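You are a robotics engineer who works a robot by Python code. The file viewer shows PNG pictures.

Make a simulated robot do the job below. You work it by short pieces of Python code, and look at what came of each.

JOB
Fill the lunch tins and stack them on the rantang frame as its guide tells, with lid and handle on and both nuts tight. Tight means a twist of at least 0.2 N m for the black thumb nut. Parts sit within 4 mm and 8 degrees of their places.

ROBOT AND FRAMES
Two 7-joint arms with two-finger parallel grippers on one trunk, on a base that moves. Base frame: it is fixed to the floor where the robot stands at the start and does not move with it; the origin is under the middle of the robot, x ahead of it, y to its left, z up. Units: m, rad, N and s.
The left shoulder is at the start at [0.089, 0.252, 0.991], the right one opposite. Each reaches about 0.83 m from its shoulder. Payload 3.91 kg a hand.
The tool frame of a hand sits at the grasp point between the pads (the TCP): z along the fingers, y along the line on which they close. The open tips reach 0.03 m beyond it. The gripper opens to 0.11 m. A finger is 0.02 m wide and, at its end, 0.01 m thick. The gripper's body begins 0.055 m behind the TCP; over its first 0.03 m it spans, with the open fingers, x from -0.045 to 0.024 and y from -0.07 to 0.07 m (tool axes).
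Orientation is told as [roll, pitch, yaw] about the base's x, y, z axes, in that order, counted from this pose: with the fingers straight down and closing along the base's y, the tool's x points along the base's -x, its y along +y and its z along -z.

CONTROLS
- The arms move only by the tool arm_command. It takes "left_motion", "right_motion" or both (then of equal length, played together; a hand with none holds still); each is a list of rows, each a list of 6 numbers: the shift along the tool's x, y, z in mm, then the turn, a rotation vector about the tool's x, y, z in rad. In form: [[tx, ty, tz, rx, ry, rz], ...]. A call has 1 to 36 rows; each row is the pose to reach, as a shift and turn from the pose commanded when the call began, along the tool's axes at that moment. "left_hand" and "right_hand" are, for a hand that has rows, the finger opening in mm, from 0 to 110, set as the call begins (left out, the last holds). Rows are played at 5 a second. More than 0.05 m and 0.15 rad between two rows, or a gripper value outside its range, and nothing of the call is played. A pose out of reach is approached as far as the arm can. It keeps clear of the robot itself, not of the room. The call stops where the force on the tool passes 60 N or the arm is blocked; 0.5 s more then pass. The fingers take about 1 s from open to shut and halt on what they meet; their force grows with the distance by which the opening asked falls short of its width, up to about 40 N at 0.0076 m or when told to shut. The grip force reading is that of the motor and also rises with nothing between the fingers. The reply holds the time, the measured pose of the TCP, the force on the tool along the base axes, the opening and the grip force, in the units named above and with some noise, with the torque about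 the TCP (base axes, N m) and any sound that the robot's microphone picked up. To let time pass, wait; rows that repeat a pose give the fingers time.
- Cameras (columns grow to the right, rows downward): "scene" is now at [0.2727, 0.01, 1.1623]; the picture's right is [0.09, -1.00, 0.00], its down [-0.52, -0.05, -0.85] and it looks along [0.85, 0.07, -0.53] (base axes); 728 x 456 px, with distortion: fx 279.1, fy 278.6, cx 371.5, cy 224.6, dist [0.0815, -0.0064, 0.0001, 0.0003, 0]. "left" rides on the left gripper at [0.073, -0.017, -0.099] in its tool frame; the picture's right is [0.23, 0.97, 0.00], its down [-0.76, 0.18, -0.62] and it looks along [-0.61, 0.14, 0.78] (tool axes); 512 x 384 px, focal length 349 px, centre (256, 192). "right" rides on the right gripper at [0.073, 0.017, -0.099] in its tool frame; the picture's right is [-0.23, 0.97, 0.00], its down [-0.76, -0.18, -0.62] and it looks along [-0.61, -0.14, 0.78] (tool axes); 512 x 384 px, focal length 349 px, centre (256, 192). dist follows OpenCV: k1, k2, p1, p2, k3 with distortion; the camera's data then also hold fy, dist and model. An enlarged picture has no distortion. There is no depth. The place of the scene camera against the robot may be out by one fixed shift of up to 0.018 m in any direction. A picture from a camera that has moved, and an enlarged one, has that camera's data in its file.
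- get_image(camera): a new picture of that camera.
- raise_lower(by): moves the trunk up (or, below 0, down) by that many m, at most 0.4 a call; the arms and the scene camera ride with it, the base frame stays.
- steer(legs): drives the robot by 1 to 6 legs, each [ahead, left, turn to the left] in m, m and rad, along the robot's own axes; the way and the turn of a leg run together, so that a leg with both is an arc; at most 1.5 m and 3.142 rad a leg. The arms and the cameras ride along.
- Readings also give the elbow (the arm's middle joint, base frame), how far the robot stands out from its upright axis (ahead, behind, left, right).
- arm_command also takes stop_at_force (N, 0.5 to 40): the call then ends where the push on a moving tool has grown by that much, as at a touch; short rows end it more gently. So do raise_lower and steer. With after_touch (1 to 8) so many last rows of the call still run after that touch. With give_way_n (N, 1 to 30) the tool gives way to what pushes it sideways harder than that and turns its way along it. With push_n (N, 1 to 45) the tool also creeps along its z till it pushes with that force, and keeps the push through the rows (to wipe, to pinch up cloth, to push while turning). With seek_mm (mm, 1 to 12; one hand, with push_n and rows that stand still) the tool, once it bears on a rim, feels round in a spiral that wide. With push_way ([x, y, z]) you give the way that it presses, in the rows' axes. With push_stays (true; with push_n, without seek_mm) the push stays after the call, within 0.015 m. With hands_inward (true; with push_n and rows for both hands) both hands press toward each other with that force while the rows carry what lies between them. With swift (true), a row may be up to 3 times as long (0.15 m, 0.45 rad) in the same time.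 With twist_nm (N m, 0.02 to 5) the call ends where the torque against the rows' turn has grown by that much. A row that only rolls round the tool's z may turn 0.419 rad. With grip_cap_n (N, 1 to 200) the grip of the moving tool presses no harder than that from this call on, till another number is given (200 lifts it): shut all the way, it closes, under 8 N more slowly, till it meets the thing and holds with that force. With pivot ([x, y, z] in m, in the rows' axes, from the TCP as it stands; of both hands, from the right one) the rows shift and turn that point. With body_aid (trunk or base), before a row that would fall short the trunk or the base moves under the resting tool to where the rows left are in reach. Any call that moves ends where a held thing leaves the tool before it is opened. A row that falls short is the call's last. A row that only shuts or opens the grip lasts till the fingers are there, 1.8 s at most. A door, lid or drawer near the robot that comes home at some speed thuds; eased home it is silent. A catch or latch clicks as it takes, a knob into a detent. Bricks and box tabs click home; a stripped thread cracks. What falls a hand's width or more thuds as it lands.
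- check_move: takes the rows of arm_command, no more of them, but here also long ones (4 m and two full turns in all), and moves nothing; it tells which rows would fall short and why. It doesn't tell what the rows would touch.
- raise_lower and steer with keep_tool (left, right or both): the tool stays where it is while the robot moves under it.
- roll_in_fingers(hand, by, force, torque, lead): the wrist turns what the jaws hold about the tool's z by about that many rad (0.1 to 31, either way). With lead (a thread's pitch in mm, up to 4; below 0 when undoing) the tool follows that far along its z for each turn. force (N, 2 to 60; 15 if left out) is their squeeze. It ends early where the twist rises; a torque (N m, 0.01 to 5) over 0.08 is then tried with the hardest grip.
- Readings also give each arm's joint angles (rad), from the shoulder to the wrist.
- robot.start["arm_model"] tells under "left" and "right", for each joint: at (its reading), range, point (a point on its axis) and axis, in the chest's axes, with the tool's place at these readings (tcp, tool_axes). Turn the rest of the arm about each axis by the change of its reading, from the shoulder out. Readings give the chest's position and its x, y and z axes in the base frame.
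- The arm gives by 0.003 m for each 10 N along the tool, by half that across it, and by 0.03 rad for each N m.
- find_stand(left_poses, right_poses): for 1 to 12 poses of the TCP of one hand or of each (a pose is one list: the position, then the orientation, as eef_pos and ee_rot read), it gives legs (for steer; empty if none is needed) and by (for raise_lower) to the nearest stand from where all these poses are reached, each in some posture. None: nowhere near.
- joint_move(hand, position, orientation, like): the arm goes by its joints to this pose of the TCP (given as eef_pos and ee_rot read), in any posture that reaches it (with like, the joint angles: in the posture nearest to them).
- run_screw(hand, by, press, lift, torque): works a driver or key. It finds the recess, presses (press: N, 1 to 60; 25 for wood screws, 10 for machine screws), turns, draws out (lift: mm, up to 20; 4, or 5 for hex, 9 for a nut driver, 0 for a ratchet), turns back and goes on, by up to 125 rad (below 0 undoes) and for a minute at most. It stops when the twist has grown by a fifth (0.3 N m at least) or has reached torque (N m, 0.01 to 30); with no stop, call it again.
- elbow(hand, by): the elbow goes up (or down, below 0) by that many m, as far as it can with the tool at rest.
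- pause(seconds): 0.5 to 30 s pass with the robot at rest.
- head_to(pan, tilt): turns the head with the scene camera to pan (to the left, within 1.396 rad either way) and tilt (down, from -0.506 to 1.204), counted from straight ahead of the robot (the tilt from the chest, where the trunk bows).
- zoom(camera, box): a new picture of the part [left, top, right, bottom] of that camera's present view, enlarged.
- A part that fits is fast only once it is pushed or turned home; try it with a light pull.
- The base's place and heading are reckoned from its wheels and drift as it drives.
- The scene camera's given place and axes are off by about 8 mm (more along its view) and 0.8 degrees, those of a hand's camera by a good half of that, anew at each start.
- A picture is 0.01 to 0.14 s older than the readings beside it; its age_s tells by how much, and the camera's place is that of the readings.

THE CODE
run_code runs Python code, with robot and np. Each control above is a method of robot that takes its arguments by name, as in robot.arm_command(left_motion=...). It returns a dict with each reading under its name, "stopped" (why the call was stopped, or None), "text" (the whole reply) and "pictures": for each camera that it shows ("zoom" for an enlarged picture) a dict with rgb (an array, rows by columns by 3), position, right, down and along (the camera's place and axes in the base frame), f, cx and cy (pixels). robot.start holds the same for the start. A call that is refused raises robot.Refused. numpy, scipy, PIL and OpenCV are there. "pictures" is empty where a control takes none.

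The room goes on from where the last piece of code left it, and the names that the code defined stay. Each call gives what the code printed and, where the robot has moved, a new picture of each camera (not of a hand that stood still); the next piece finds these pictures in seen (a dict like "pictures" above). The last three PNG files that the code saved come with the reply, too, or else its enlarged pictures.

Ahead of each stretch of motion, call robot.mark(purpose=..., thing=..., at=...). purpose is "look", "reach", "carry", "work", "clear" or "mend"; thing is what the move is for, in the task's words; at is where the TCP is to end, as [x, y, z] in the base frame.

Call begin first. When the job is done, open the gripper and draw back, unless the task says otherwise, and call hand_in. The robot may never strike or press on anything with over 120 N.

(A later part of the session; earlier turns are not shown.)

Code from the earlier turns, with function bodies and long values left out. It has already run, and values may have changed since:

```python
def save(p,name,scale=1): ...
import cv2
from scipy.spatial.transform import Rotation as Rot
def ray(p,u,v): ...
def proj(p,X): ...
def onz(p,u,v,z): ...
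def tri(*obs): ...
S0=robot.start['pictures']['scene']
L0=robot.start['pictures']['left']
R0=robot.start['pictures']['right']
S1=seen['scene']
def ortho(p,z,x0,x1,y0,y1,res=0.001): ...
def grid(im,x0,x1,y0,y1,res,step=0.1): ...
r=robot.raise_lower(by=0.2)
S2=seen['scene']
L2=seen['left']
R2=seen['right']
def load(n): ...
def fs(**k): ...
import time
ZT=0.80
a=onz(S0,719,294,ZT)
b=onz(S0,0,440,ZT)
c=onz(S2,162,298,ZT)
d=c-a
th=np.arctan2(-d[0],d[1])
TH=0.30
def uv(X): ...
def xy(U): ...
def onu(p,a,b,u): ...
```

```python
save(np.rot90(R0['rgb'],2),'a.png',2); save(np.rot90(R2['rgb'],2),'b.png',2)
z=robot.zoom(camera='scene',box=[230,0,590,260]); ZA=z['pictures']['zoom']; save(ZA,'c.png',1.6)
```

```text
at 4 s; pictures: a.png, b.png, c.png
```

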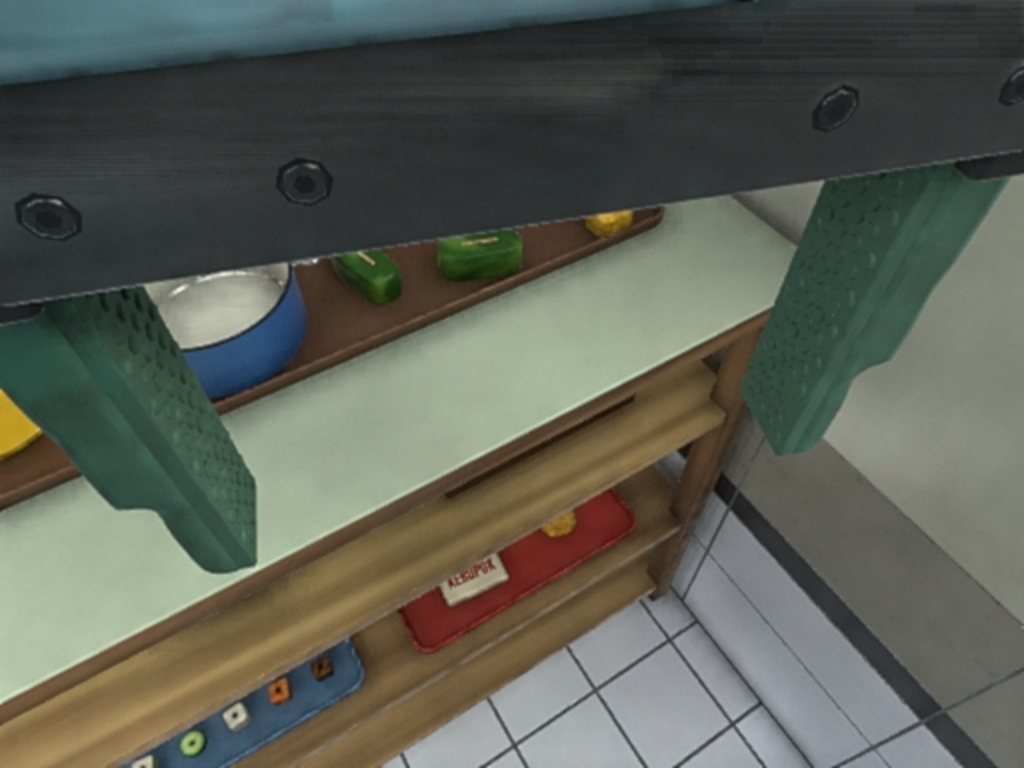

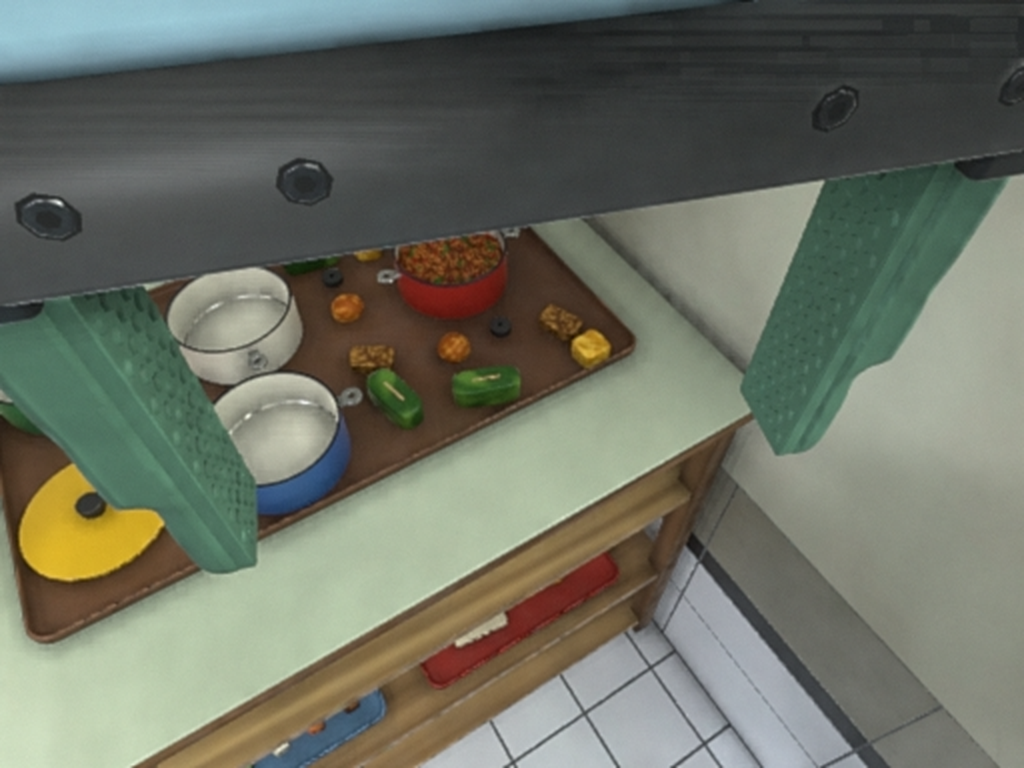

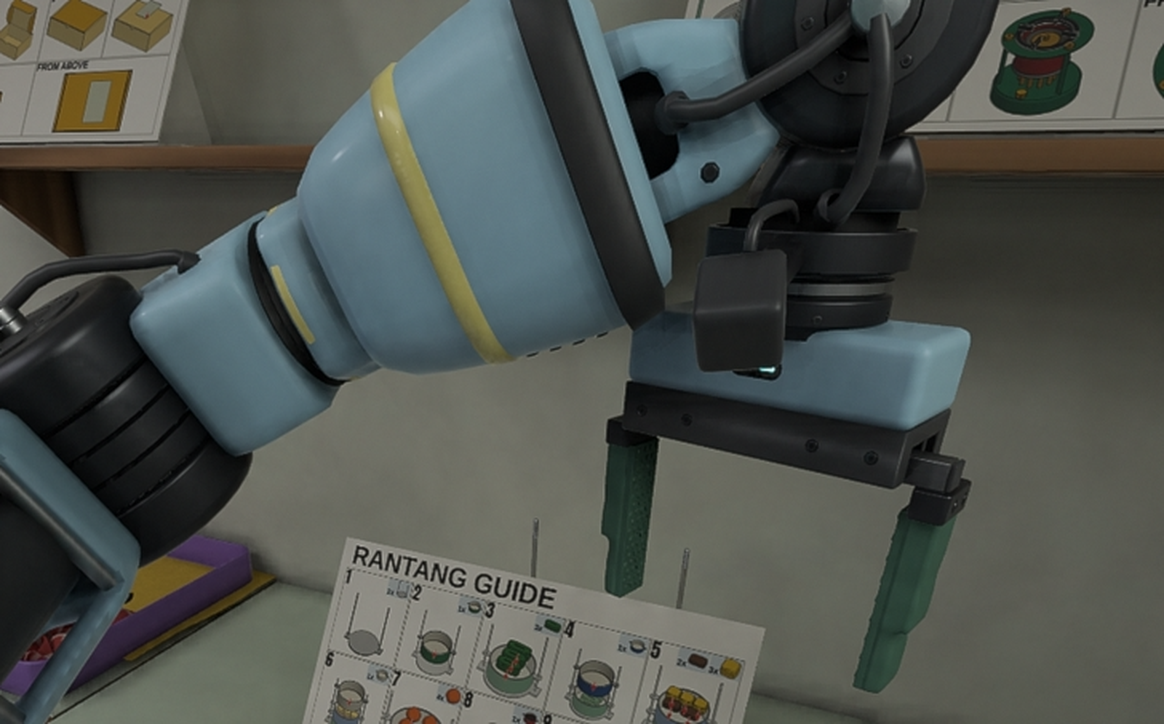

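```python
AM=robot.start['arm_model']
R_DOWN=np.diag([-1.,1,-1])
def Rrpy(rpy): return Rot.from_euler('xyz',rpy).as_matrix()@R_DOWN
def rpy_of(R): return Rot.from_matrix(R@R_DOWN.T).as_euler('xyz')
def T_(R=np.eye(3),p=(0,0,0)):
    T=np.eye(4);T[:3,:3]=R;T[:3,3]=p;return T
def rodr(a,t):
    K=np.array([[0,-a[2],a[1]],[a[2],0,-a[0]],[-a[1],a[0],0]]); return np.eye(3)+np.sin(t)*K+(1-np.cos(t))*K@K
MOD={}
for h in AM:
    m=AM[h]; ax=np.array(m['axis']); ax/=np.linalg.norm(ax,axis=1)[:,None]
    A=np.array(m['tool_axes']).T; U_,_,V_=np.linalg.svd(A); A=U_@V_
    MOD[h]=dict(q0=np.array(m['at']),ax=ax,pt=np.array(m['point']),T0=T_(A,m['tcp']),lim=np.array(m['range']))
def fk(h,q,C=np.eye(4)):
    m=MOD[h];T=C.copy();Ts=[]
    for i in range(7):
        R=rodr(m['ax'][i],q[i]-m['q0'][i]); T=T@T_(R,m['pt'][i]-R@m['pt'][i]); Ts.append(T)
    return T@m['T0'],Ts
def chestT(r): return T_(np.array(r['chest axes']).T,r['chest position'])
def toolT(r,h): return T_(Rrpy(r[h+'_ee_rot']),r[h+'_eef_pos'])
r2=r
for rr in (robot.start,r2):
  for h in('left','right'):
    T,Ts=fk(h,rr[h+'_joint angles'],chestT(rr)); print(h,T[:3,3].round(4),rr[h+'_eef_pos'],rpy_of(T[:3,:3]).round(3),(Ts[2]@np.r_[MOD[h]['pt'][3],1])[:3].round(4),rr[h+'_elbow'])
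for h in MOD:
    m=MOD[h]; print(h,'joint pts in tool',[(np.linalg.inv(m['T0'])@np.r_[p,1])[:3].round(4) for p in m['pt'][4:]], np.linalg.norm(np.diff(m['pt'],axis=0),axis=1).round(4))
    print(' dots',[round(float(m['ax'][i]@m['ax'][i+1]),3) for i in range(6)])
    e=m['pt'][3];w=m['pt'][5]; a=m['ax'][4]; print(' elbow offset from ax5',np.linalg.norm(np.cross(e-m['pt'][4],a)),'wrist off',np.linalg.norm(np.cross(w-m['pt'][4],a)), 'elbow off ax3',np.linalg.norm(np.cross(e-m['pt'][2],m['ax'][2])))
```

```text
left [0.4819 0.2193 1.0442] [0.4823, 0.2179, 1.0436] [ 0.002 -0.001  0.002] [0.3369 0.4525 1.0937] [0.3399, 0.4508, 1.0935]
right [ 0.3985 -0.1687  1.1403] [0.3978, -0.1679, 1.1391] [-0.001 -0.    -0.004] [ 0.305  -0.4225  1.1819] [0.3027, -0.4242, 1.1799]
left [0.4821 0.2184 1.2423] [0.4821, 0.2182, 1.242] [ 0.    -0.003 -0.001] [0.309  0.4336 1.2942] [0.309, 0.4353, 1.294]
right [ 0.3997 -0.1685  1.3391] [0.3997, -0.1681, 1.3398] [ 0.001  0.01  -0.002] [ 0.2736 -0.4078  1.3817] [0.276, -0.407, 1.3806]
left joint pts in tool [array([ 0.0826,  0.1701, -0.1011]), array([-0.    , -0.    , -0.1899]), array([-0.000e+00,  1.000e-04, -1.349e-01])] [0.07   0.0999 0.2348 0.1027 0.2089 0.055 ]
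 dots [0.0, 0.0, 0.0, -0.0, 0.0, -0.0]
 elbow offset from ax5 0.02995478864255585 wrist off 4.1468779708955383e-05 elbow off ax3 0.030040445340712565
right joint pts in tool [array([ 0.0497, -0.1824, -0.1012]), array([ 1.0e-04, -0.0e+00, -1.9e-01]), array([ 1.00e-04, -0.00e+00, -1.35e-01])] [0.07   0.0999 0.2349 0.1028 0.2089 0.055 ]
 dots [0.0, 0.0, 0.0, -0.0, -0.0, 0.0]
 elbow offset from ax5 0.030040370411820345 wrist off 1.546573657961503e-05 elbow off ax3 0.03008417828155279
at 4 s; pictures: none, as the robot has not moved
```

```python
def link_spheres(h,q,C):
    m=MOD[h]; T,Ts=fk(h,q,C); out=[]
    P=lambda i,p:(Ts[i]@np.r_[p,1])[:3]
    sh=m['pt'][1]; el=m['pt'][3]; wr=m['pt'][5]
    a3=m['ax'][2]*np.sign(m['ax'][2]@(el-sh)); a5=m['ax'][4]*np.sign(m['ax'][4]@(el-wr))
    for s in (0.05,0.12,0.19,0.26): out.append((P(2,sh+a3*s),0.062,'up'))
    out.append((P(2,el),0.062,'elbow'))
    for s,rr in ((0.25,0.05),(0.21,0.042),(0.17,0.052),(0.135,0.063),(0.1,0.072),(0.05,0.045)): out.append((P(4,wr+a5*s),rr,'fore'))
    out.append((P(4,wr),0.056,'wrist'))
    for z,rr in((-0.15,0.042),(-0.12,0.042)): out.append(((T@np.r_[0,0,z,1])[:3],rr,'col'))
    return T,out
def draw_box(im,p,T,lo,hi,col,s=1):
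    c=np.array([[x,y,z] for x in(lo[0],hi[0]) for y in(lo[1],hi[1]) for z in(lo[2],hi[2])]); w=proj(p,c@T[:3,:3].T+T[:3,3])*s
    for i in range(8):
        for j in range(i):
            if bin(i^j).count('1')==1: cv2.line(im,tuple(w[i].round().astype(int)),tuple(w[j].round().astype(int)),col,1,cv2.LINE_AA)
def draw_arm(p,rr,h,s=1):
    im=cv2.resize(np.asarray(p['rgb']),None,fx=s,fy=s,interpolation=cv2.INTER_CUBIC).copy()
    T,sp=link_spheres(h,rr[h+'_joint angles'],chestT(rr))
    for c,rad,n in sp:
        d=c-p['position'];D=np.linalg.norm(d);d/=D
        if d@p['along']<0.2: continue
        e1=np.cross(d,[0,0,1.]);e1/=np.linalg.norm(e1);e2=np.cross(d,e1);t=np.linspace(0,2*np.pi,40)
        k=rad/np.sqrt(max(1-(rad/D)**2,.1))
        w=proj(p,c+k*(np.outer(np.cos(t),e1)+np.outer(np.sin(t),e2)))*s
        cv2.polylines(im,[w.round().astype(np.int32)],True,(255,80,80),1,cv2.LINE_AA)
    T=toolT(rr,h); g=rr[h+'_grip_width']/2; sy=-1 if h=='left' else 1
    draw_box(im,p,T,(-0.045,-0.07,-0.085),(0.024,0.07,-0.055),(255,255,0),s)
    draw_box(im,p,T,(-0.01,g,-0.05),(0.01,g+0.01,0.03),(0,255,255),s);draw_box(im,p,T,(-0.01,-g-0.01,-0.05),(0.01,-g,0.03),(0,255,255),s)
    draw_box(im,p,T,(0.06,sy*0.017-0.015,-0.135),(0.095,sy*0.017+0.015,-0.095),(255,0,255),s)
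    return im
save(draw_arm(ZA,r2,'left',1.8),'a.png'); save(draw_arm(S1,robot.start,'left',1.8),'b.png'); save(draw_arm(S0,robot.start,'left',1.8),'c.png')
```

```text
at 4 s; pictures: a.png, b.png, c.png
```

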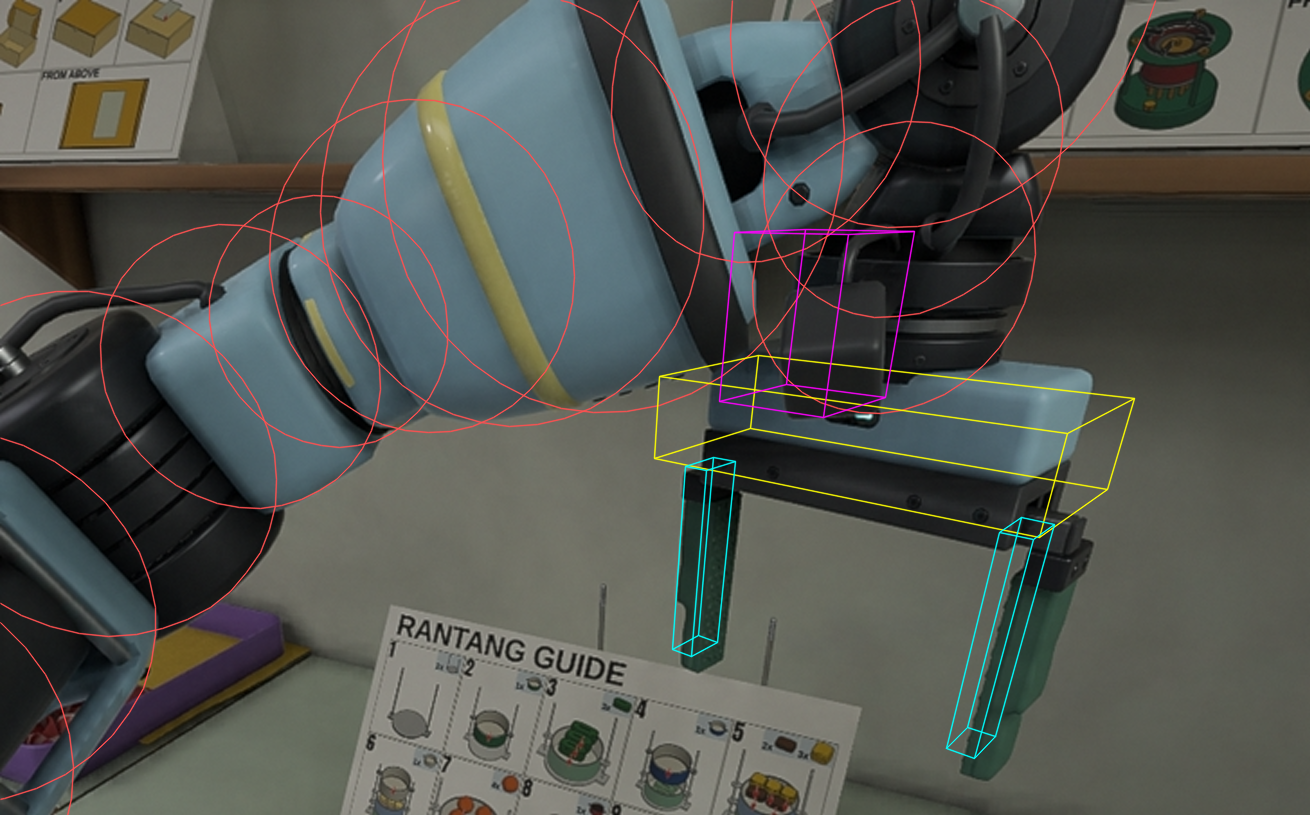

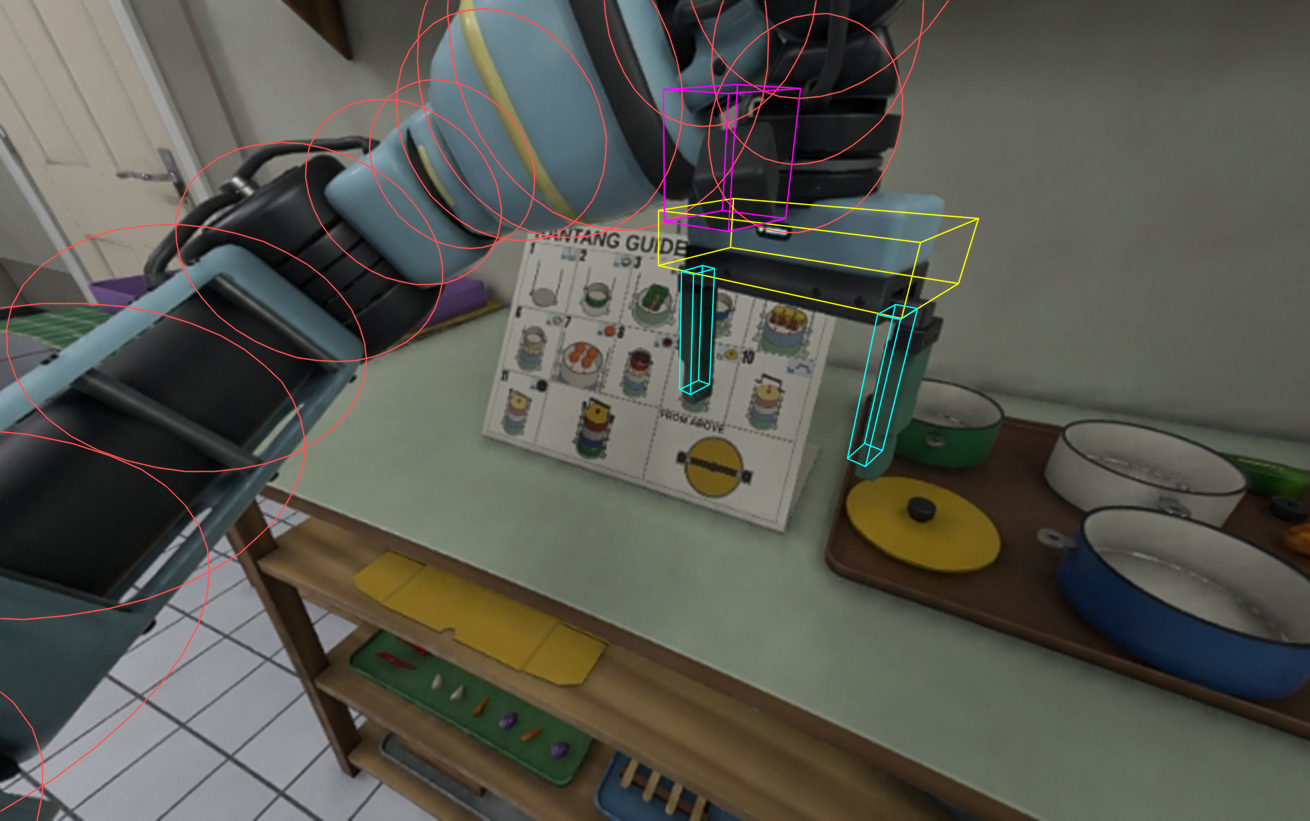

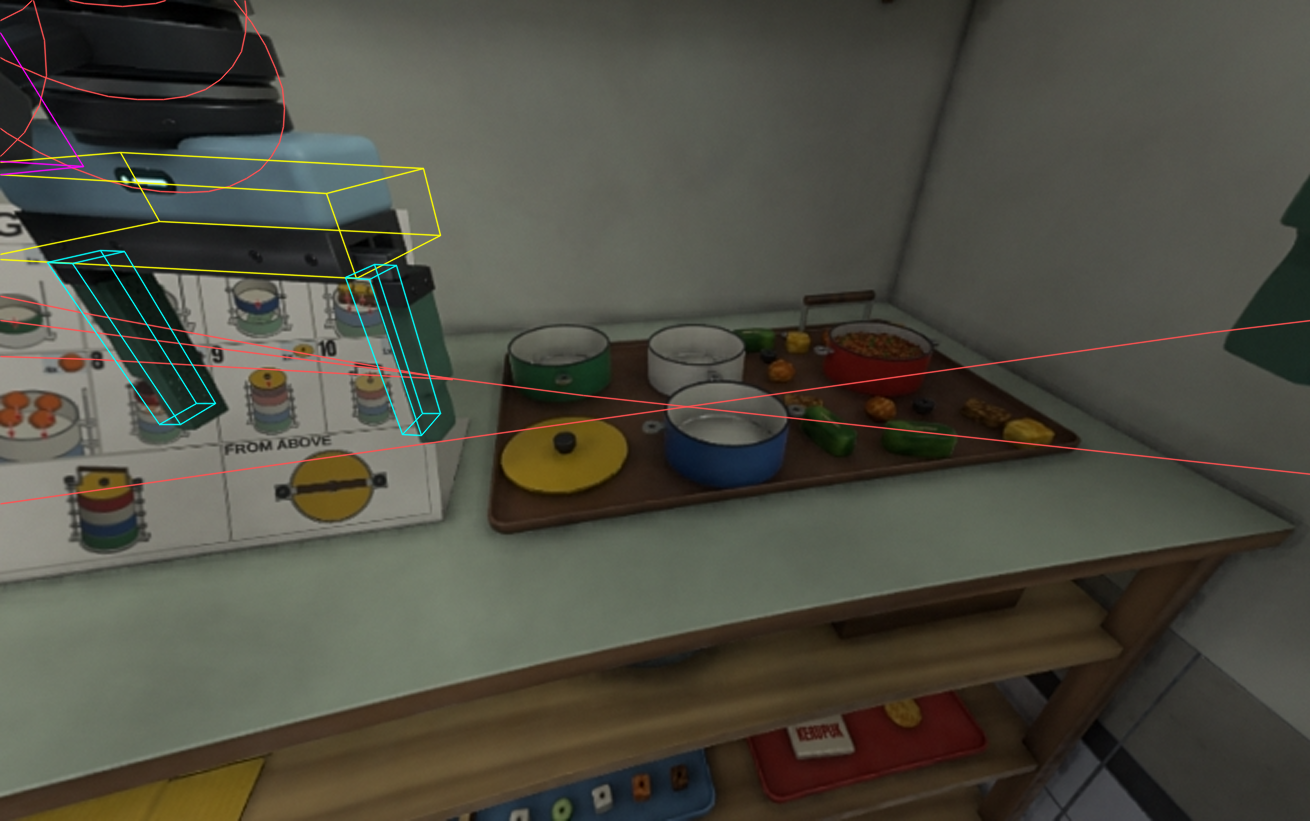

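```python
def stand_of(res):
    legs=res['legs']
    if legs is None: return None
    x,y,h=0.0002,0.0017,-0.003
    for a,l,t in legs:
        x+=a*np.cos(h)-l*np.sin(h); y+=a*np.sin(h)+l*np.cos(h); h+=t
    return uv([x,y]).tolist(),round(np.degrees(h-TH)),res['by']
t0=time.time()
for U in [(0.976,0.25,0.84),(1.02,0.25,0.84),(1.05,0.25,0.84),(1.08,0.25,0.84),(1.08,0.,0.84),(1.1,-0.2,0.84),(1.0,-0.4,0.84),(1.0,-0.55,0.84),(1.05,-0.6,0.84),(0.7,-0.62,0.84)]:
    res=robot.find_stand(right_poses=[[*xy(U),0,0,0.6]]); print(U,stand_of(res),round(time.time()-t0,1))
```

```text
(0.976, 0.25, 0.84) ([0.211, 0.1716], 73, -0.1) 0.5
(1.02, 0.25, 0.84) ([0.211, 0.1716], 73, -0.2) 1.1
(1.05, 0.25, 0.84) ([0.211, 0.1716], 73, -0.2) 1.7
(1.08, 0.25, 0.84) ([0.211, 0.1716], 73, -0.2) 2.4
(1.08, 0.0, 0.84) ([0.2154, -0.0656], 73, -0.2) 3.0
(1.1, -0.2, 0.84) None 3.8
(1.0, -0.4, 0.84) ([0.2199, -0.3027], 43, -0.2) 4.6
(1.0, -0.55, 0.84) ([0.2199, -0.3027], 43, -0.2) 5.3
(1.05, -0.6, 0.84) None 5.9
(0.7, -0.62, 0.84) ([0.1931, -0.1372], -2, -0.1) 6.8
at 4 s; pictures: scene
```

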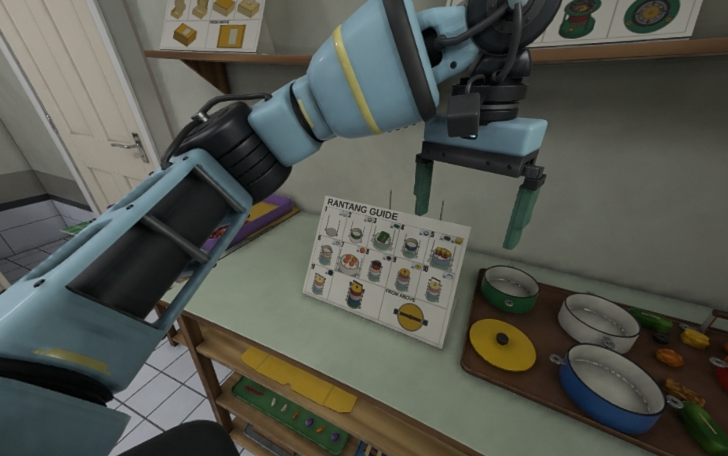

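```python
from scipy.optimize import least_squares
def Rz(a): return rodr([0,0,1],a)
def Ry(a): return rodr([0,1,0],a)
def Rx(a): return rodr([1,0,0],a)
def chest_model(z):
    x=np.interp(z,[0.8,1.0037,1.1983,1.27],[0.11,0.0735,0.0292,0.008]); p=np.interp(z,[0.8,1.0037,1.1983,1.27],[0.9,0.632,0.364,0.26])
    return T_(Ry(p),(x,0,z))
def jac(h,q,C):
    T,Ts=fk(h,q,C); m=MOD[h]; J=np.zeros((6,7)); 
    for i in range(7):
        a=Ts[i][:3,:3]@m['ax'][i]; p=Ts[i][:3,:3]@m['pt'][i]+Ts[i][:3,3]
        J[:3,i]=np.cross(a,T[:3,3]-p); J[3:,i]=a
    return T,Ts,J
def perr(Tg,T): return np.r_[Tg[:3,3]-T[:3,3],Rot.from_matrix(Tg[:3,:3]@T[:3,:3].T).as_rotvec()]
def ik(h,Tg,C,q,it=60,lim=True):
    q=np.array(q,float); L=MOD[h]['lim']
    for _ in range(it):
        T,Ts,J=jac(h,q,C); e=perr(Tg,T)
        if np.linalg.norm(e[:3])<2e-4 and np.linalg.norm(e[3:])<1e-3: return q,True
        W=np.diag([1,1,1,.3,.3,.3]); Jw=W@J; ew=W@e
        dq=Jw.T@np.linalg.solve(Jw@Jw.T+1e-4*np.eye(6),ew)
        if lim:
            bad=((q+dq)<L[:,0])|((q+dq)>L[:,1])
            if bad.any():
                Jw=Jw*(~bad); dq=Jw.T@np.linalg.solve(Jw@Jw.T+1e-4*np.eye(6),ew)
        dq*=min(1,0.4/np.abs(dq).max()); q=q+dq
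        if lim: q=np.clip(q,L[:,0],L[:,1])
    return q,False
def selfmotion(h,Tg,C,q,step=0.12,n=25):
    L=MOD[h]['lim']; out=[q]
    for sg in (1,-1):
        qq=q.copy(); prev=None
        for k in range(n):
            T,Ts,J=jac(h,qq,C); nv=np.linalg.svd(J)[2][-1]
            if prev is None: nv=nv*np.sign(nv[2])*sg
            elif nv@prev<0: nv=-nv
            prev=nv; qq,ok=ik(h,Tg,C,qq+step*nv,lim=False,it=10)
            if not ok or (qq<L[:,0]).any() or (qq>L[:,1]).any(): break
            out.append(qq) if sg==1 else out.insert(0,qq)
    return out
# world model in the table frame (u,v,z)
W=dict(rodL=np.array([0.982,0.342,1.055]),rodR=np.array([0.972,0.168,1.055]),gtop=(0.835,1.055),gbot=(0.668,0.80),gv=(0.066,0.51),shelf=(0.90,1.365),wall=1.13,rwall=-0.71)
def d_seg(P,a,b):
    t=np.clip(((P-a)@(b-a))/((b-a)@(b-a)),0,1); return np.linalg.norm(P-(a+t[:,None]*(b-a)),axis=1)
def d_world(P):
    out={}
    for n in('rodL','rodR'): out[n]=d_seg(P,W[n],W[n]*[1,1,0]+[0,0,.8])-0.003
    d2=d_seg(P[:,[0,2]],np.array(W['gtop']),np.array(W['gbot'])); dv=np.maximum(0,np.maximum(W['gv'][0]-P[:,1],P[:,1]-W['gv'][1]))
    out['guide']=np.hypot(d2,dv)
    out['shelf']=np.hypot(np.maximum(0,W['shelf'][0]-P[:,0]),np.maximum(0,W['shelf'][1]-P[:,2]))
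    out['wall']=np.minimum(W['wall']-P[:,0],P[:,1]-W['rwall'])
    return out
def hand_pts(h,g):
    sy=1 if h=='right' else -1; P=[];R=[]
    for y in np.linspace(-0.047,0.047,9):
        for x in(-0.014,0.014):
            for z in(-0.065,-0.088): P.append((x,y,z));R.append(0.011)
    for s in(-1,1):
        P.append((0,s*(g/2+0.005),-0.052));R.append(0.014)
        for z in(-0.035,-0.015,0.005,0.022): P.append((0,s*(g/2+0.006),z));R.append(0.011)
    for y in(-0.012,0.012):
        for z in (-0.075,-0.095): P.append((-0.033,y,z));R.append(0.013)
    P.append((0.078,sy*0.017,-0.108));R.append(0.024);P.append((0.055,sy*0.012,-0.125));R.append(0.02)
    return np.array(P),np.array(R)
def clearance(h,q,C,g=0.05):
    T,sp=link_spheres(h,q,C); hp,hr=hand_pts(h,g)
    P=np.vstack([[s[0] for s in sp],hp@T[:3,:3].T+T[:3,3]]); R=np.r_[[s[1] for s in sp],hr]; names=[s[2] for s in sp]+['hand']*len(hr)
    res={}
    for k,d in d_world(P).items():
        i=np.argmin(d-R); res[k]=(round(float((d-R)[i]),3),names[i])
    return res
def baseT(u,v,phi): return T_(Rz(phi),(u,v,0))
def TU(p,yaw=0,roll=0,pitch=0): return T_(Rrpy([roll,pitch,yaw]),p)
qR=np.array(r2['right_joint angles'])
def best(Tg,C,g=0.05,q0=None):
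    q,ok=ik('right',Tg,C,qR if q0 is None else q0,it=150)
    if not ok: return None
    qs=selfmotion('right',Tg,C,q); L=MOD['right']['lim']
    sc=[min(min(v[0] for k,v in clearance('right',qq,C,g).items() if v[1]!='hand'),0.05)+0.02*min(0.3,np.min(np.minimum(qq-L[:,0],L[:,1]-qq))) for qq in qs]
    i=int(np.argmax(sc)); return qs[i],clearance('right',qs[i],C,g)
t0=time.time()
for phi in(50,70):
  for z in(1.1,1.2,1.26):
    for v in(-0.05,0.05,0.15):
        C=baseT(0.22,v,np.radians(phi))@chest_model(z)
        s=''
        for Tg in (TU((0.977,0.255,0.843),0.06),TU((0.94,0.255,0.843),0.06),TU((1.013,0.255,0.843),0.06)):
            b=best(Tg,C,0.09)
            s+=' | '+('--' if b is None else 'g%.3f rR%.3f %s q4 %.2f'%(b[1]['guide'][0],b[1]['rodR'][0],b[1]['rodR'][1],b[0][3]))
        print(phi,z,v,s)
print(time.time()-t0)
```

```text
50 1.1 -0.05  | -- | g-0.038 rR0.020 fore q4 0.42 | --
50 1.1 0.05  | g0.005 rR-0.015 fore q4 0.83 | g-0.009 rR0.002 fore q4 1.09 | g-0.016 rR-0.029 fore q4 0.35
50 1.1 0.15  | g-0.021 rR-0.021 fore q4 1.18 | g-0.006 rR-0.000 fore q4 1.39 | g0.028 rR-0.034 fore q4 0.94
50 1.2 -0.05  | -- | -- | --
50 1.2 0.05  | -- | g-0.014 rR0.015 fore q4 0.75 | --
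50 1.2 0.15  | g0.018 rR-0.005 fore q4 0.90 | g-0.002 rR0.011 fore q4 1.15 | g0.020 rR-0.018 fore q4 0.50
50 1.26 -0.05  | -- | -- | --
50 1.26 0.05  | -- | -- | --
50 1.26 0.15  | g0.002 rR0.006 fore q4 0.47 | g-0.006 rR0.020 fore q4 0.88 | --
70 1.1 -0.05  | g-0.020 rR-0.022 fore q4 0.95 | g0.001 rR0.002 fore q4 1.17 | g-0.030 rR-0.020 fore q4 0.63
70 1.1 0.05  | g-0.023 rR-0.023 fore q4 1.28 | g0.000 rR0.001 fore q4 1.47 | g-0.044 rR-0.045 fore q4 1.07
70 1.1 0.15  | g0.026 rR-0.005 fore q4 1.47 | g0.007 rR0.024 fore q4 1.64 | g0.039 rR-0.039 fore q4 1.27
70 1.2 -0.05  | g0.007 rR-0.012 fore q4 0.55 | g-0.003 rR0.004 fore q4 0.89 | --
70 1.2 0.05  | g0.029 rR-0.014 fore q4 1.05 | g0.005 rR-0.001 fore q4 1.27 | g0.042 rR-0.026 fore q4 0.78
70 1.2 0.15  | g0.025 rR-0.021 fore q4 1.28 | g-0.000 rR0.000 fore q4 1.47 | g0.045 rR-0.032 fore q4 1.07
70 1.26 -0.05  | -- | g-0.016 rR0.020 fore q4 0.48 | --
70 1.26 0.05  | g0.024 rR-0.001 fore q4 0.78 | g0.006 rR0.009 fore q4 1.05 | --
70 1.26 0.15  | g0.032 rR-0.002 fore q4 1.09 | g0.009 rR0.010 fore q4 1.29 | g0.051 rR-0.010 fore q4 0.82
7.6441330909729
at 4 s; pictures: none, as the robot has not moved
```

```python
def fmt(b): return '--' if b is None else 'g%.3f%s r%.3f%s q4 %.2f'%(b[1]['guide'][0],b[1]['guide'][1][0],min(b[1]['rodR'],b[1]['rodL'])[0],min(b[1]['rodR'],b[1]['rodL'])[1][0],b[0][3])
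t0=time.time()
for phi in(60,80):
  for z in(1.1,1.18,1.26):
    for v in(0.15,0.23,0.31):
        C=baseT(0.22,v,np.radians(phi))@chest_model(z)
        s=''
        for Tg in (TU((0.977,0.255,0.843),0.06),TU((0.94,0.255,0.843),0.06),TU((1.013,0.255,0.843),0.06),TU((0.908,0.259,0.865),0.06+np.pi/2),TU((1.046,0.251,0.865),0.06+np.pi/2)):
            s+=' | '+fmt(best(Tg,C,0.08))
        print(phi,z,v,s)
print(time.time()-t0)
```

```text
60 1.1 0.15  | g-0.021e r-0.023f q4 1.36 | g-0.005f r0.001f q4 1.54 | g-0.045e r-0.046f q4 1.15 | g-0.025f r0.020f q4 1.69 | g0.025e r-0.038f q4 0.94
60 1.1 0.23  | g-0.025f r-0.022f q4 1.47 | g-0.001f r0.017f q4 1.65 | g-0.038e r-0.042f q4 1.27 | g0.009f r0.050h q4 1.79 | g0.019e r-0.041f q4 1.07
60 1.1 0.31  | g0.021f r0.017f q4 1.51 | g0.005f r0.030h q4 1.69 | g0.037f r-0.009f q4 1.32 | g0.015f r0.050h q4 1.84 | g-0.030e r-0.042f q4 1.12
60 1.18 0.15  | g0.026f r-0.016f q4 1.20 | g-0.001f r-0.000f q4 1.39 | g0.043f r-0.026f q4 0.96 | g-0.006f r0.029f q4 1.56 | g0.060f r-0.018f q4 0.71
60 1.18 0.23  | g0.016f r-0.018f q4 1.32 | g-0.008f r0.005f q4 1.51 | g0.041f r-0.027f q4 1.11 | g-0.005f r0.038f q4 1.68 | g0.062f r-0.018f q4 0.90
60 1.18 0.31  | g0.023f r0.003f q4 1.38 | g0.011f r0.030h q4 1.57 | g0.026f r-0.026f q4 1.17 | g0.017w r0.050h q4 1.73 | g0.051f r-0.019f q4 0.97
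60 1.26 0.15  | g0.025f r0.003f q4 0.88 | g0.004f r0.012f q4 1.13 | g0.030f r-0.009f q4 0.48 | g0.010f r0.045f q4 1.34 | --
60 1.26 0.23  | g0.029f r0.004f q4 1.06 | g0.004f r0.015f q4 1.28 | g0.045f r-0.005f q4 0.78 | g0.005f r0.044f q4 1.48 | g0.058f r-0.001f q4 0.46
60 1.26 0.31  | g0.023f r0.005f q4 1.15 | g-0.000f r0.022f q4 1.35 | g0.048f r0.002f q4 0.89 | g0.006f r0.050h q4 1.55 | g0.065f r0.008f q4 0.64
80 1.1 0.15  | g0.028f r0.026h q4 1.51 | g0.009f r0.030h q4 1.69 | g0.049f r0.006f q4 1.32 | g0.016f r0.050h q4 1.83 | g0.071f r0.008f q4 1.13
80 1.1 0.23  | g-0.027f r-0.011f q4 1.55 | -- | g-0.031f r-0.030f q4 1.36 | g0.016f r0.050h q4 1.87 | g0.070f r0.016f q4 1.17
80 1.1 0.31  | -- | -- | g-0.027f r-0.019f q4 1.33 | -- | --
80 1.18 0.15  | g0.038f r0.025f q4 1.40 | g0.020f r0.030h q4 1.58 | g-0.028e r-0.023f q4 1.20 | g0.017w r0.050h q4 1.74 | g0.081f r0.012f q4 1.02
80 1.18 0.23  | -- | -- | g-0.032f r-0.032f q4 1.25 | g-0.033f r0.042f q4 1.79 | g-0.027f r-0.018f q4 1.07
80 1.18 0.31  | g-0.011f r0.001f q4 1.43 | -- | g-0.017f r-0.019f q4 1.23 | g0.017w r0.050h q4 1.78 | g0.029f r-0.020f q4 1.05
80 1.26 0.15  | g0.041f r0.024f q4 1.20 | g0.025f r0.030h q4 1.39 | g0.055f r-0.011f q4 0.96 | g0.017f r0.045f q4 1.58 | g0.076f r-0.001f q4 0.75
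80 1.26 0.23  | g0.016f r-0.008f q4 1.27 | g0.026f r0.030h q4 1.46 | g0.051f r-0.009f q4 1.05 | g0.017w r0.050h q4 1.64 | g0.084f r0.022f q4 0.85
80 1.26 0.31  | -- | -- | g0.059f r0.027f q4 1.04 | g0.017w r0.050h q4 1.65 | g0.083f r0.030f q4 0.85
14.576502799987793
at 4 s; pictures: none, as the robot has not moved
```

```python
def sp1(a,p,q):
    p=p-a*(a@p);q=q-a*(a@q); return np.arctan2(a@np.cross(p,q),p@q)
def euler3(a1,a2,a3,R):
    p=a3;q=R@a3;c=a1@a2
    al=(c*(a2@p)-a1@q)/(c*c-1); be=(c*(a1@q)-a2@p)/(c*c-1); x=np.cross(a1,a2)
    g2=(1-al*al-be*be-2*al*be*c)/(x@x); out=[]
    for s in(1,-1):
        z=al*a1+be*a2+s*np.sqrt(max(g2,0))*x
        t2=sp1(a2,p,z);t1=sp1(a1,z,q); R3=(rodr(a1,t1)@rodr(a2,t2)).T@R; out.append((t1,t2,sp1(a3,a2,R3@a2)))
    return out
def wrapto(q,L):
    mid=L.mean(1); return (q-mid+np.pi)%(2*np.pi)-np.pi+mid
for h in MOD:
    m=MOD[h]; S=m['pt'][1];E=m['pt'][3];Wp=m['pt'][5]
    q4=np.linspace(0.2,2.51,400); m['q4s']=q4; m['d4']=np.array([np.linalg.norm(E+rodr(m['ax'][3],t-m['q0'][3])@(Wp-E)-S) for t in q4])
print(MOD['right']['d4'][[0,50,100,200,399]])
def aik(h,Tg,C,psis):
    """all (psi,q) ; psi=0: elbow straight up, + = elbow to the outside (right arm: to the right of the reach line)"""
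    m=MOD[h];L=m['lim'];S=m['pt'][1];E=m['pt'][3];Wp=m['pt'][5]
    Tl=np.linalg.inv(C)@Tg; w=(Tl@[0,0,-0.19,1])[:3]; d=np.linalg.norm(w-S)
    if d>m['d4'].max() or d<m['d4'].min(): return []
    i0=int(np.argmax(m['d4'])); q4=np.interp(d,m['d4'][i0:][::-1],m['q4s'][i0:][::-1]); R4=rodr(m['ax'][3],q4-m['q0'][3])
    w0=E+R4@(Wp-E); n0=(w0-S)/np.linalg.norm(w0-S); e0=(E-S)-n0*(n0@(E-S)); e0/=np.linalg.norm(e0); F0=np.c_[n0,e0,np.cross(n0,e0)]
    n=(w-S)/d; up=C[:3,:3].T@[0,0,1]; up=up-n*(n@up); up/=np.linalg.norm(up); side=np.cross(n,up)*(1 if h=='right' else -1)
    out=[]
    for ps in psis:
        e=np.cos(ps)*up+np.sin(ps)*side; R3=np.c_[n,e,np.cross(n,e)]@F0.T
        Rw=(R3@R4).T@Tl[:3,:3]@m['T0'][:3,:3].T
        for a in euler3(*m['ax'][:3],R3):
            for b in euler3(*m['ax'][4:],Rw):
                q=wrapto(m['q0']+np.r_[a,q4-m['q0'][3],b],L); mg=np.min(np.minimum(q-L[:,0],L[:,1]-q))
                if mg>0: out.append((ps,q,mg))
    return out
def psi_of(h,q,C):
    m=MOD[h];T,Ts=fk(h,q,C);S=(C@np.r_[m['pt'][1],1])[:3];E=(Ts[2]@np.r_[m['pt'][3],1])[:3];w=(T@[0,0,-.19,1])[:3]
    n=(w-S)/np.linalg.norm(w-S);up=np.array([0,0,1.])-n*n[2];up/=np.linalg.norm(up);side=np.cross(n,up)*(1 if h=='right' else -1)
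    return np.arctan2((E-S)@side,(E-S)@up)
print('psi now',np.degrees(psi_of('right',qR,chestT(r2))))
print([ (q.round(2)) for ps,q,mg in aik('right',toolT(r2,'right'),chestT(r2),[psi_of('right',qR,chestT(r2))])],qR)
C=baseT(0.22,0.2,np.radians(80))@chest_model(1.22)
for ps,q,mg in aik('right',TU((0.977,0.255,0.843),0.06),C,np.radians(np.arange(-30,91,15))):
    c=clearance('right',q,C,0.08); print(round(np.degrees(ps)),q.round(2),round(mg,2),c['guide'],c['rodR'],c['rodL'],c['shelf'])
```

```text
[0.64272829 0.63544047 0.61488632 0.53597827 0.25700948]
psi now 86.02045159825003
[] [ 2.625  0.576 -1.466  1.567  2.211 -2.016  1.175]
-30 [ 2.29  0.93  2.32  1.36 -2.28 -0.67 -0.5 ] 0.24 (0.031, 'fore') (0.026, 'hand') (0.026, 'hand') (0.095, 'elbow')
-30 [2.29 0.93 2.32 1.36 0.87 0.67 2.64] 0.24 (0.031, 'fore') (0.026, 'hand') (0.026, 'hand') (0.095, 'elbow')
-30 [-0.85  2.21 -0.82  1.36 -2.28 -0.67 -0.5 ] 0.3 (0.031, 'fore') (0.026, 'hand') (0.026, 'hand') (0.095, 'elbow')
-30 [-0.85  2.21 -0.82  1.36  0.87  0.67  2.64] 0.3 (0.031, 'fore') (0.026, 'hand') (0.026, 'hand') (0.095, 'elbow')
-15 [ 2.49  1.04  2.36  1.36 -2.66 -0.56 -0.27] 0.2 (0.038, 'fore') (0.026, 'hand') (0.026, 'hand') (0.076, 'elbow')
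-15 [2.49 1.04 2.36 1.36 0.48 0.56 2.87] 0.13 (0.038, 'fore') (0.026, 'hand') (0.026, 'hand') (0.076, 'elbow')
-15 [-0.65  2.1  -0.78  1.36 -2.66 -0.56 -0.27] 0.2 (0.038, 'fore') (0.026, 'hand') (0.026, 'hand') (0.076, 'elbow')
-15 [-0.65  2.1  -0.78  1.36  0.48  0.56  2.87] 0.13 (0.038, 'fore') (0.026, 'hand') (0.026, 'hand') (0.076, 'elbow')
15 [-0.07  1.88 -0.89  1.36  2.66 -0.56  0.38] 0.2 (0.041, 'fore') (0.025, 'fore') (0.026, 'hand') (0.068, 'elbow')
15 [-0.07  1.88 -0.89  1.36 -0.48  0.56 -2.76] 0.24 (0.041, 'fore') (0.025, 'fore') (0.026, 'hand') (0.068, 'elbow')
30 [ 0.44  1.8  -1.18  1.36  2.28 -0.67  0.61] 0.59 (0.037, 'fore') (0.011, 'fore') (0.026, 'hand') (0.08, 'elbow')
30 [ 0.44  1.8  -1.18  1.36 -0.87  0.67 -2.53] 0.47 (0.037, 'fore') (0.011, 'fore') (0.026, 'hand') (0.08, 'elbow')
45 [ 1.19  1.78 -1.7   1.36  1.98 -0.81  0.74] 0.79 (0.031, 'fore') (-0.001, 'fore') (0.026, 'hand') (0.103, 'elbow')
45 [ 1.19  1.78 -1.7   1.36 -1.16  0.81 -2.4 ] 0.6 (0.031, 'fore') (-0.001, 'fore') (0.026, 'hand') (0.103, 'elbow')
60 [ 1.84  1.83 -2.13  1.36  1.74 -0.97  0.8 ] 0.44 (0.023, 'fore') (-0.011, 'fore') (0.026, 'hand') (0.136, 'elbow')
60 [ 1.84  1.83 -2.13  1.36 -1.4   0.97 -2.34] 0.44 (0.023, 'fore') (-0.011, 'fore') (0.026, 'hand') (0.136, 'elbow')
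75 [-0.89  1.21  0.83  1.36  1.53 -1.14  0.82] 0.27 (0.009, 'fore') (-0.016, 'fore') (0.026, 'hand') (0.177, 'elbow')
75 [-0.89  1.21  0.83  1.36 -1.61  1.14 -2.32] 0.27 (0.009, 'fore') (-0.016, 'fore') (0.026, 'hand') (0.177, 'elbow')
75 [ 2.26  1.93 -2.31  1.36  1.53 -1.14  0.82] 0.25 (0.009, 'fore') (-0.016, 'fore') (0.026, 'hand') (0.177, 'elbow')
75 [ 2.26  1.93 -2.31  1.36 -1.61  1.14 -2.32] 0.25 (0.009, 'fore') (-0.016, 'fore') (0.026, 'hand') (0.177, 'elbow')
90 [-0.6   1.1   0.78  1.36  1.34 -1.31  0.79] 0.55 (-0.012, 'fore') (-0.015, 'fore') (0.026, 'hand') (0.221, 'elbow')
90 [-0.6   1.1   0.78  1.36 -1.8   1.31 -2.35] 0.55 (-0.012, 'fore') (-0.015, 'fore') (0.026, 'hand') (0.221, 'elbow')
90 [ 2.54  2.04 -2.36  1.36  1.34 -1.31  0.79] 0.2 (-0.012, 'fore') (-0.015, 'fore') (0.026, 'hand') (0.221, 'elbow')
90 [ 2.54  2.04 -2.36  1.36 -1.8   1.31 -2.35] 0.2 (-0.012, 'fore') (-0.015, 'fore') (0.026, 'hand') (0.221, 'elbow')
at 4 s; pictures: none, as the robot has not moved
```

```python
PS=np.radians(np.arange(-40,91,5))
def best2(h,Tg,C,g=0.08,br=None,mgmin=0.1):
    out=[]
    for ps,q,mg in aik(h,Tg,C,PS):
        if mg<mgmin: continue
        if q[5]*(1 if h=='left' else -1)<0: continue
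        b=1 if q[1]<np.pi/2 else 2
        T,sp=link_spheres(h,q,C); P=np.array([s[0] for s in sp]);R=np.array([s[1] for s in sp])
        d=d_world(P); out.append((min(float((v-R).min()) for v in d.values()),round(np.degrees(ps)),b,q))
    return max(out,key=lambda o:o[0]) if out else None
t0=time.time()
tg=[TU((0.94,0.255,0.843),0.06),TU((1.013,0.255,0.843),0.06),TU((0.908,0.259,0.865),0.06+np.pi/2),TU((1.046,0.251,0.865),0.06+np.pi/2)]
for phi in(45,60,75,90):
  for z in(1.05,1.15,1.26):
    for v in(0.15,0.25,0.35,0.45):
        C=baseT(0.22,v,np.radians(phi))@chest_model(z)
        bs=[best2('right',Tg,C) for Tg in tg]
        if all(b is not None for b in bs[:2]) and min(bs[0][0],bs[1][0])>0.0:
            print(phi,z,v,' | '.join('--' if b is None else '%.3f psi%d b%d %s'%(b[0],b[1],b[2],b[3][:3].round(1)) for b in bs))
print(time.time()-t0)
```

```text
45 1.15 0.25 0.003 psi25 b2 [-0.6  2.4  0.1] | 0.015 psi-40 b1 [2.2 0.3 2.4] | 0.010 psi25 b2 [-0.5  2.4  0. ] | 0.017 psi-40 b1 [2.1 0.4 2.4]
45 1.15 0.35 0.006 psi15 b2 [-0.5  2.4 -0.2] | 0.011 psi-35 b1 [2.2 0.4 2.4] | 0.016 psi15 b2 [-0.3  2.4 -0.3] | 0.014 psi-35 b1 [2.2 0.5 2.4]
45 1.15 0.45 0.005 psi-20 b1 [2.5 0.6 2.4] | 0.020 psi20 b2 [-0.6  2.2 -0.1] | 0.015 psi-15 b1 [2.7 0.6 2.4] | 0.019 psi20 b2 [-0.8  2.2  0. ]
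45 1.26 0.45 0.007 psi15 b2 [-1.   2.2  0. ] | 0.021 psi30 b1 [ 1.6  1.  -2.4] | 0.017 psi20 b2 [-0.8  2.1 -0.1] | --
60 1.15 0.15 0.011 psi15 b2 [-0.5  2.4 -0.2] | 0.025 psi-35 b1 [2.2 0.4 2.4] | 0.017 psi15 b2 [-0.4  2.4 -0.3] | 0.021 psi-40 b1 [2.2 0.5 2.4]
60 1.15 0.25 0.014 psi15 b2 [-0.3  2.3 -0.4] | 0.020 psi-25 b1 [2.4 0.6 2.4] | 0.017 psi-15 b1 [2.7 0.5 2.4] | 0.028 psi-20 b2 [-0.7  2.4 -0.6]
60 1.15 0.35 0.014 psi-15 b2 [-0.4  2.4 -0.8] | 0.014 psi20 b2 [-0.2  2.  -0.5] | 0.017 psi-20 b1 [2.8 0.6 2.2] | 0.019 psi-20 b2 [-0.6  2.3 -0.8]
60 1.15 0.45 0.013 psi-15 b2 [-0.3  2.2 -1. ] | 0.025 psi20 b2 [ 0.1  1.9 -0.9] | 0.017 psi-20 b2 [-0.3  2.4 -1.1] | 0.027 psi20 b2 [-0.1  1.9 -0.7]
60 1.26 0.35 0.019 psi15 b2 [-0.8  2.  -0.2] | 0.002 psi40 b1 [ 1.7  1.3 -2.4] | 0.017 psi-30 b1 [2.2 0.6 2.5] | 0.010 psi35 b1 [ 1.7  1.2 -2.4]
60 1.26 0.45 0.019 psi-15 b2 [-0.9  2.1 -0.6] | 0.018 psi35 b1 [ 1.6  1.4 -2.3] | 0.017 psi-35 b1 [2.2 0.8 2.3] | 0.026 psi25 b1 [ 1.5  1.3 -2.4]
75 1.05 0.15 0.001 psi15 b2 [ 0.4  2.4 -0.9] | 0.025 psi-20 b2 [-0.2  2.4 -1. ] | 0.008 psi15 b2 [ 0.4  2.5 -0.9] | 0.026 psi-20 b2 [-0.2  2.4 -1. ]
75 1.05 0.35 0.001 psi-15 b2 [ 0.3  2.4 -1.5] | 0.022 psi20 b2 [ 0.8  2.2 -1.5] | -0.003 psi30 b2 [ 1.1  2.5 -1.5] | 0.021 psi20 b2 [ 0.8  2.1 -1.4]
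75 1.15 0.15 0.017 psi15 b2 [-0.   2.2 -0.7] | 0.027 psi-20 b2 [-0.6  2.3 -0.8] | 0.017 psi-15 b1 [2.8 0.6 2.3] | 0.028 psi-20 b2 [-0.6  2.3 -0.8]
75 1.15 0.25 0.017 psi15 b2 [ 0.3  2.1 -1.1] | 0.021 psi-15 b2 [-0.4  2.2 -1. ] | 0.017 psi-25 b1 [2.8 0.7 2. ] | 0.023 psi-20 b2 [-0.5  2.1 -1. ]
75 1.15 0.35 0.017 psi-15 b2 [-0.   2.2 -1.3] | 0.025 psi15 b2 [ 0.6  2.  -1.4] | 0.017 psi-25 b2 [-0.2  2.3 -1.3] | 0.024 psi20 b2 [ 0.6  1.9 -1.4]
75 1.15 0.45 0.014 psi-20 b2 [ 0.2  2.  -1.7] | 0.030 psi25 b2 [ 1.2  2.  -1.9] | 0.017 psi-25 b2 [ 0.1  2.1 -1.7] | 0.027 psi30 b2 [ 1.3  1.9 -1.9]
75 1.26 0.25 0.026 psi10 b2 [-0.5  1.9 -0.6] | 0.016 psi15 b2 [-0.9  1.8 -0.2] | 0.017 psi-35 b1 [2.2 0.8 2.4] | 0.004 psi40 b1 [ 1.6  1.5 -2.2]
75 1.26 0.35 0.026 psi-10 b2 [-0.5  1.9 -0.9] | 0.025 psi15 b2 [-0.1  1.7 -1. ] | 0.017 psi-40 b1 [2.2 0.9 2.2] | 0.027 psi20 b2 [-0.3  1.6 -0.7]
75 1.26 0.45 0.022 psi-15 b2 [-0.2  1.8 -1.4] | 0.018 psi50 b1 [-1.   1.2  0.5] | 0.017 psi-25 b1 [2.7 1.2 1.9] | 0.028 psi35 b1 [-0.8  1.4  0.1]
90 1.15 0.15 0.015 psi15 b2 [ 0.6  2.1 -1.5] | 0.024 psi-15 b2 [-0.1  2.  -1.3] | 0.017 psi-20 b2 [-0.1  2.3 -1.3] | 0.026 psi-20 b2 [-0.2  2.  -1.3]
90 1.15 0.25 0.015 psi-15 b2 [ 0.3  2.1 -1.7] | 0.022 psi15 b2 [ 1.   2.  -1.9] | 0.017 psi-25 b2 [ 0.   2.2 -1.6] | 0.020 psi20 b2 [ 1.1  2.  -1.9]
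90 1.15 0.35 0.013 psi-15 b2 [ 0.7  2.1 -2.1] | 0.029 psi20 b2 [ 1.4  2.1 -2.2] | 0.017 psi-20 b2 [ 0.5  2.1 -2. ] | 0.028 psi20 b2 [ 1.4  2.1 -2.3]
90 1.26 0.15 0.026 psi10 b2 [ 0.1  1.8 -1.2] | 0.030 psi-15 b2 [-1.   1.8 -0.5] | 0.017 psi-30 b1 [2.3 1.  2.3] | 0.014 psi20 b2 [ 0.5  1.6 -1.5]
90 1.26 0.25 0.027 psi-10 b2 [ 0.   1.8 -1.5] | 0.022 psi15 b2 [ 1.3  1.8 -2.4] | 0.017 psi-40 b1 [2.3 1.1 2.1] | 0.024 psi-20 b2 [-0.8  1.7 -0.8]
90 1.26 0.35 0.024 psi-15 b2 [ 0.7  1.8 -2.3] | 0.011 psi50 b2 [ 2.   2.1 -2.5] | 0.017 psi-40 b1 [2.6 1.3 1.7] | 0.013 psi55 b1 [-1.   1.1  0.7]
15.47339391708374
at 4 s; pictures: none, as the robot has not moved
```

```python
robot.mark(purpose='look',thing='free floor beside the table',at=r2['right_eef_pos'])
r=robot.head_to(pan=1.39,tilt=0.55)
S3=robot.get_image(camera='scene')['pictures']['scene']
print(r['head pan, tilt'],r['chest position'])
print(robot.check_move(right_motion=[[-100,0,100,0,0,0]]))
```

```text
[1.389, 0.55] [0.0287, 0.0003, 1.1984]
{'stopped': None, 'text': 'every row is in reach', 'every row is in reach': '', 'pictures': {}}
at 6 s; pictures: scene
```

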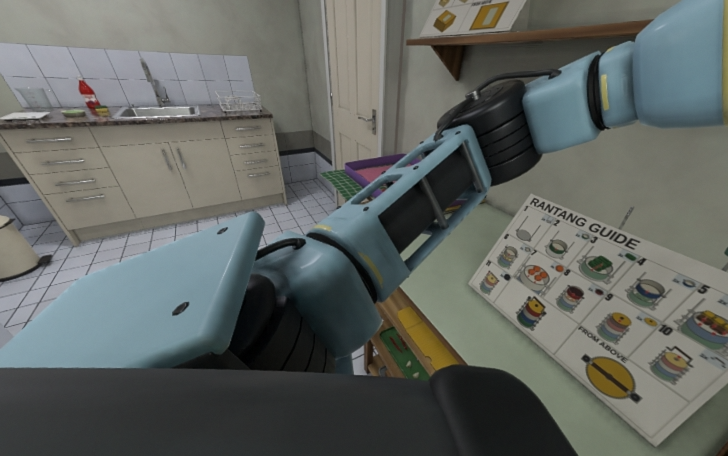

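```python
robot.mark(purpose='look',thing='tins and food on the tray',at=r2['right_eef_pos'])
r=robot.head_to(pan=0.0,tilt=0.62); r4=r
S4=robot.get_image(camera='scene')['pictures']['scene']
def zm(cam,box): return robot.zoom(camera=cam,box=[int(round(b)) for b in box])['pictures']['zoom']
def zat(cam,p,X,w):
    c=proj(p,X); H,Wd=p['rgb'].shape[:2]; hh=w*H/Wd
    l=np.clip(c[0]-w/2,0,Wd-w);t=np.clip(c[1]-hh/2,0,H-hh); return zm(cam,[l,t,l+w,t+hh])
Z4a=zat('scene',S4,[1.02,-0.2,0.83],130); Z4b=zat('scene',S4,[0.85,0.1,0.82],190); Z4c=zat('scene',S4,[0.84,-0.24,0.82],150)
save(Z4a,'a.png',1.5);save(Z4b,'b.png',1.5);save(Z4c,'c.png',1.5)
```

```text
at 8 s; pictures: scene, a.png, b.png, c.png
```

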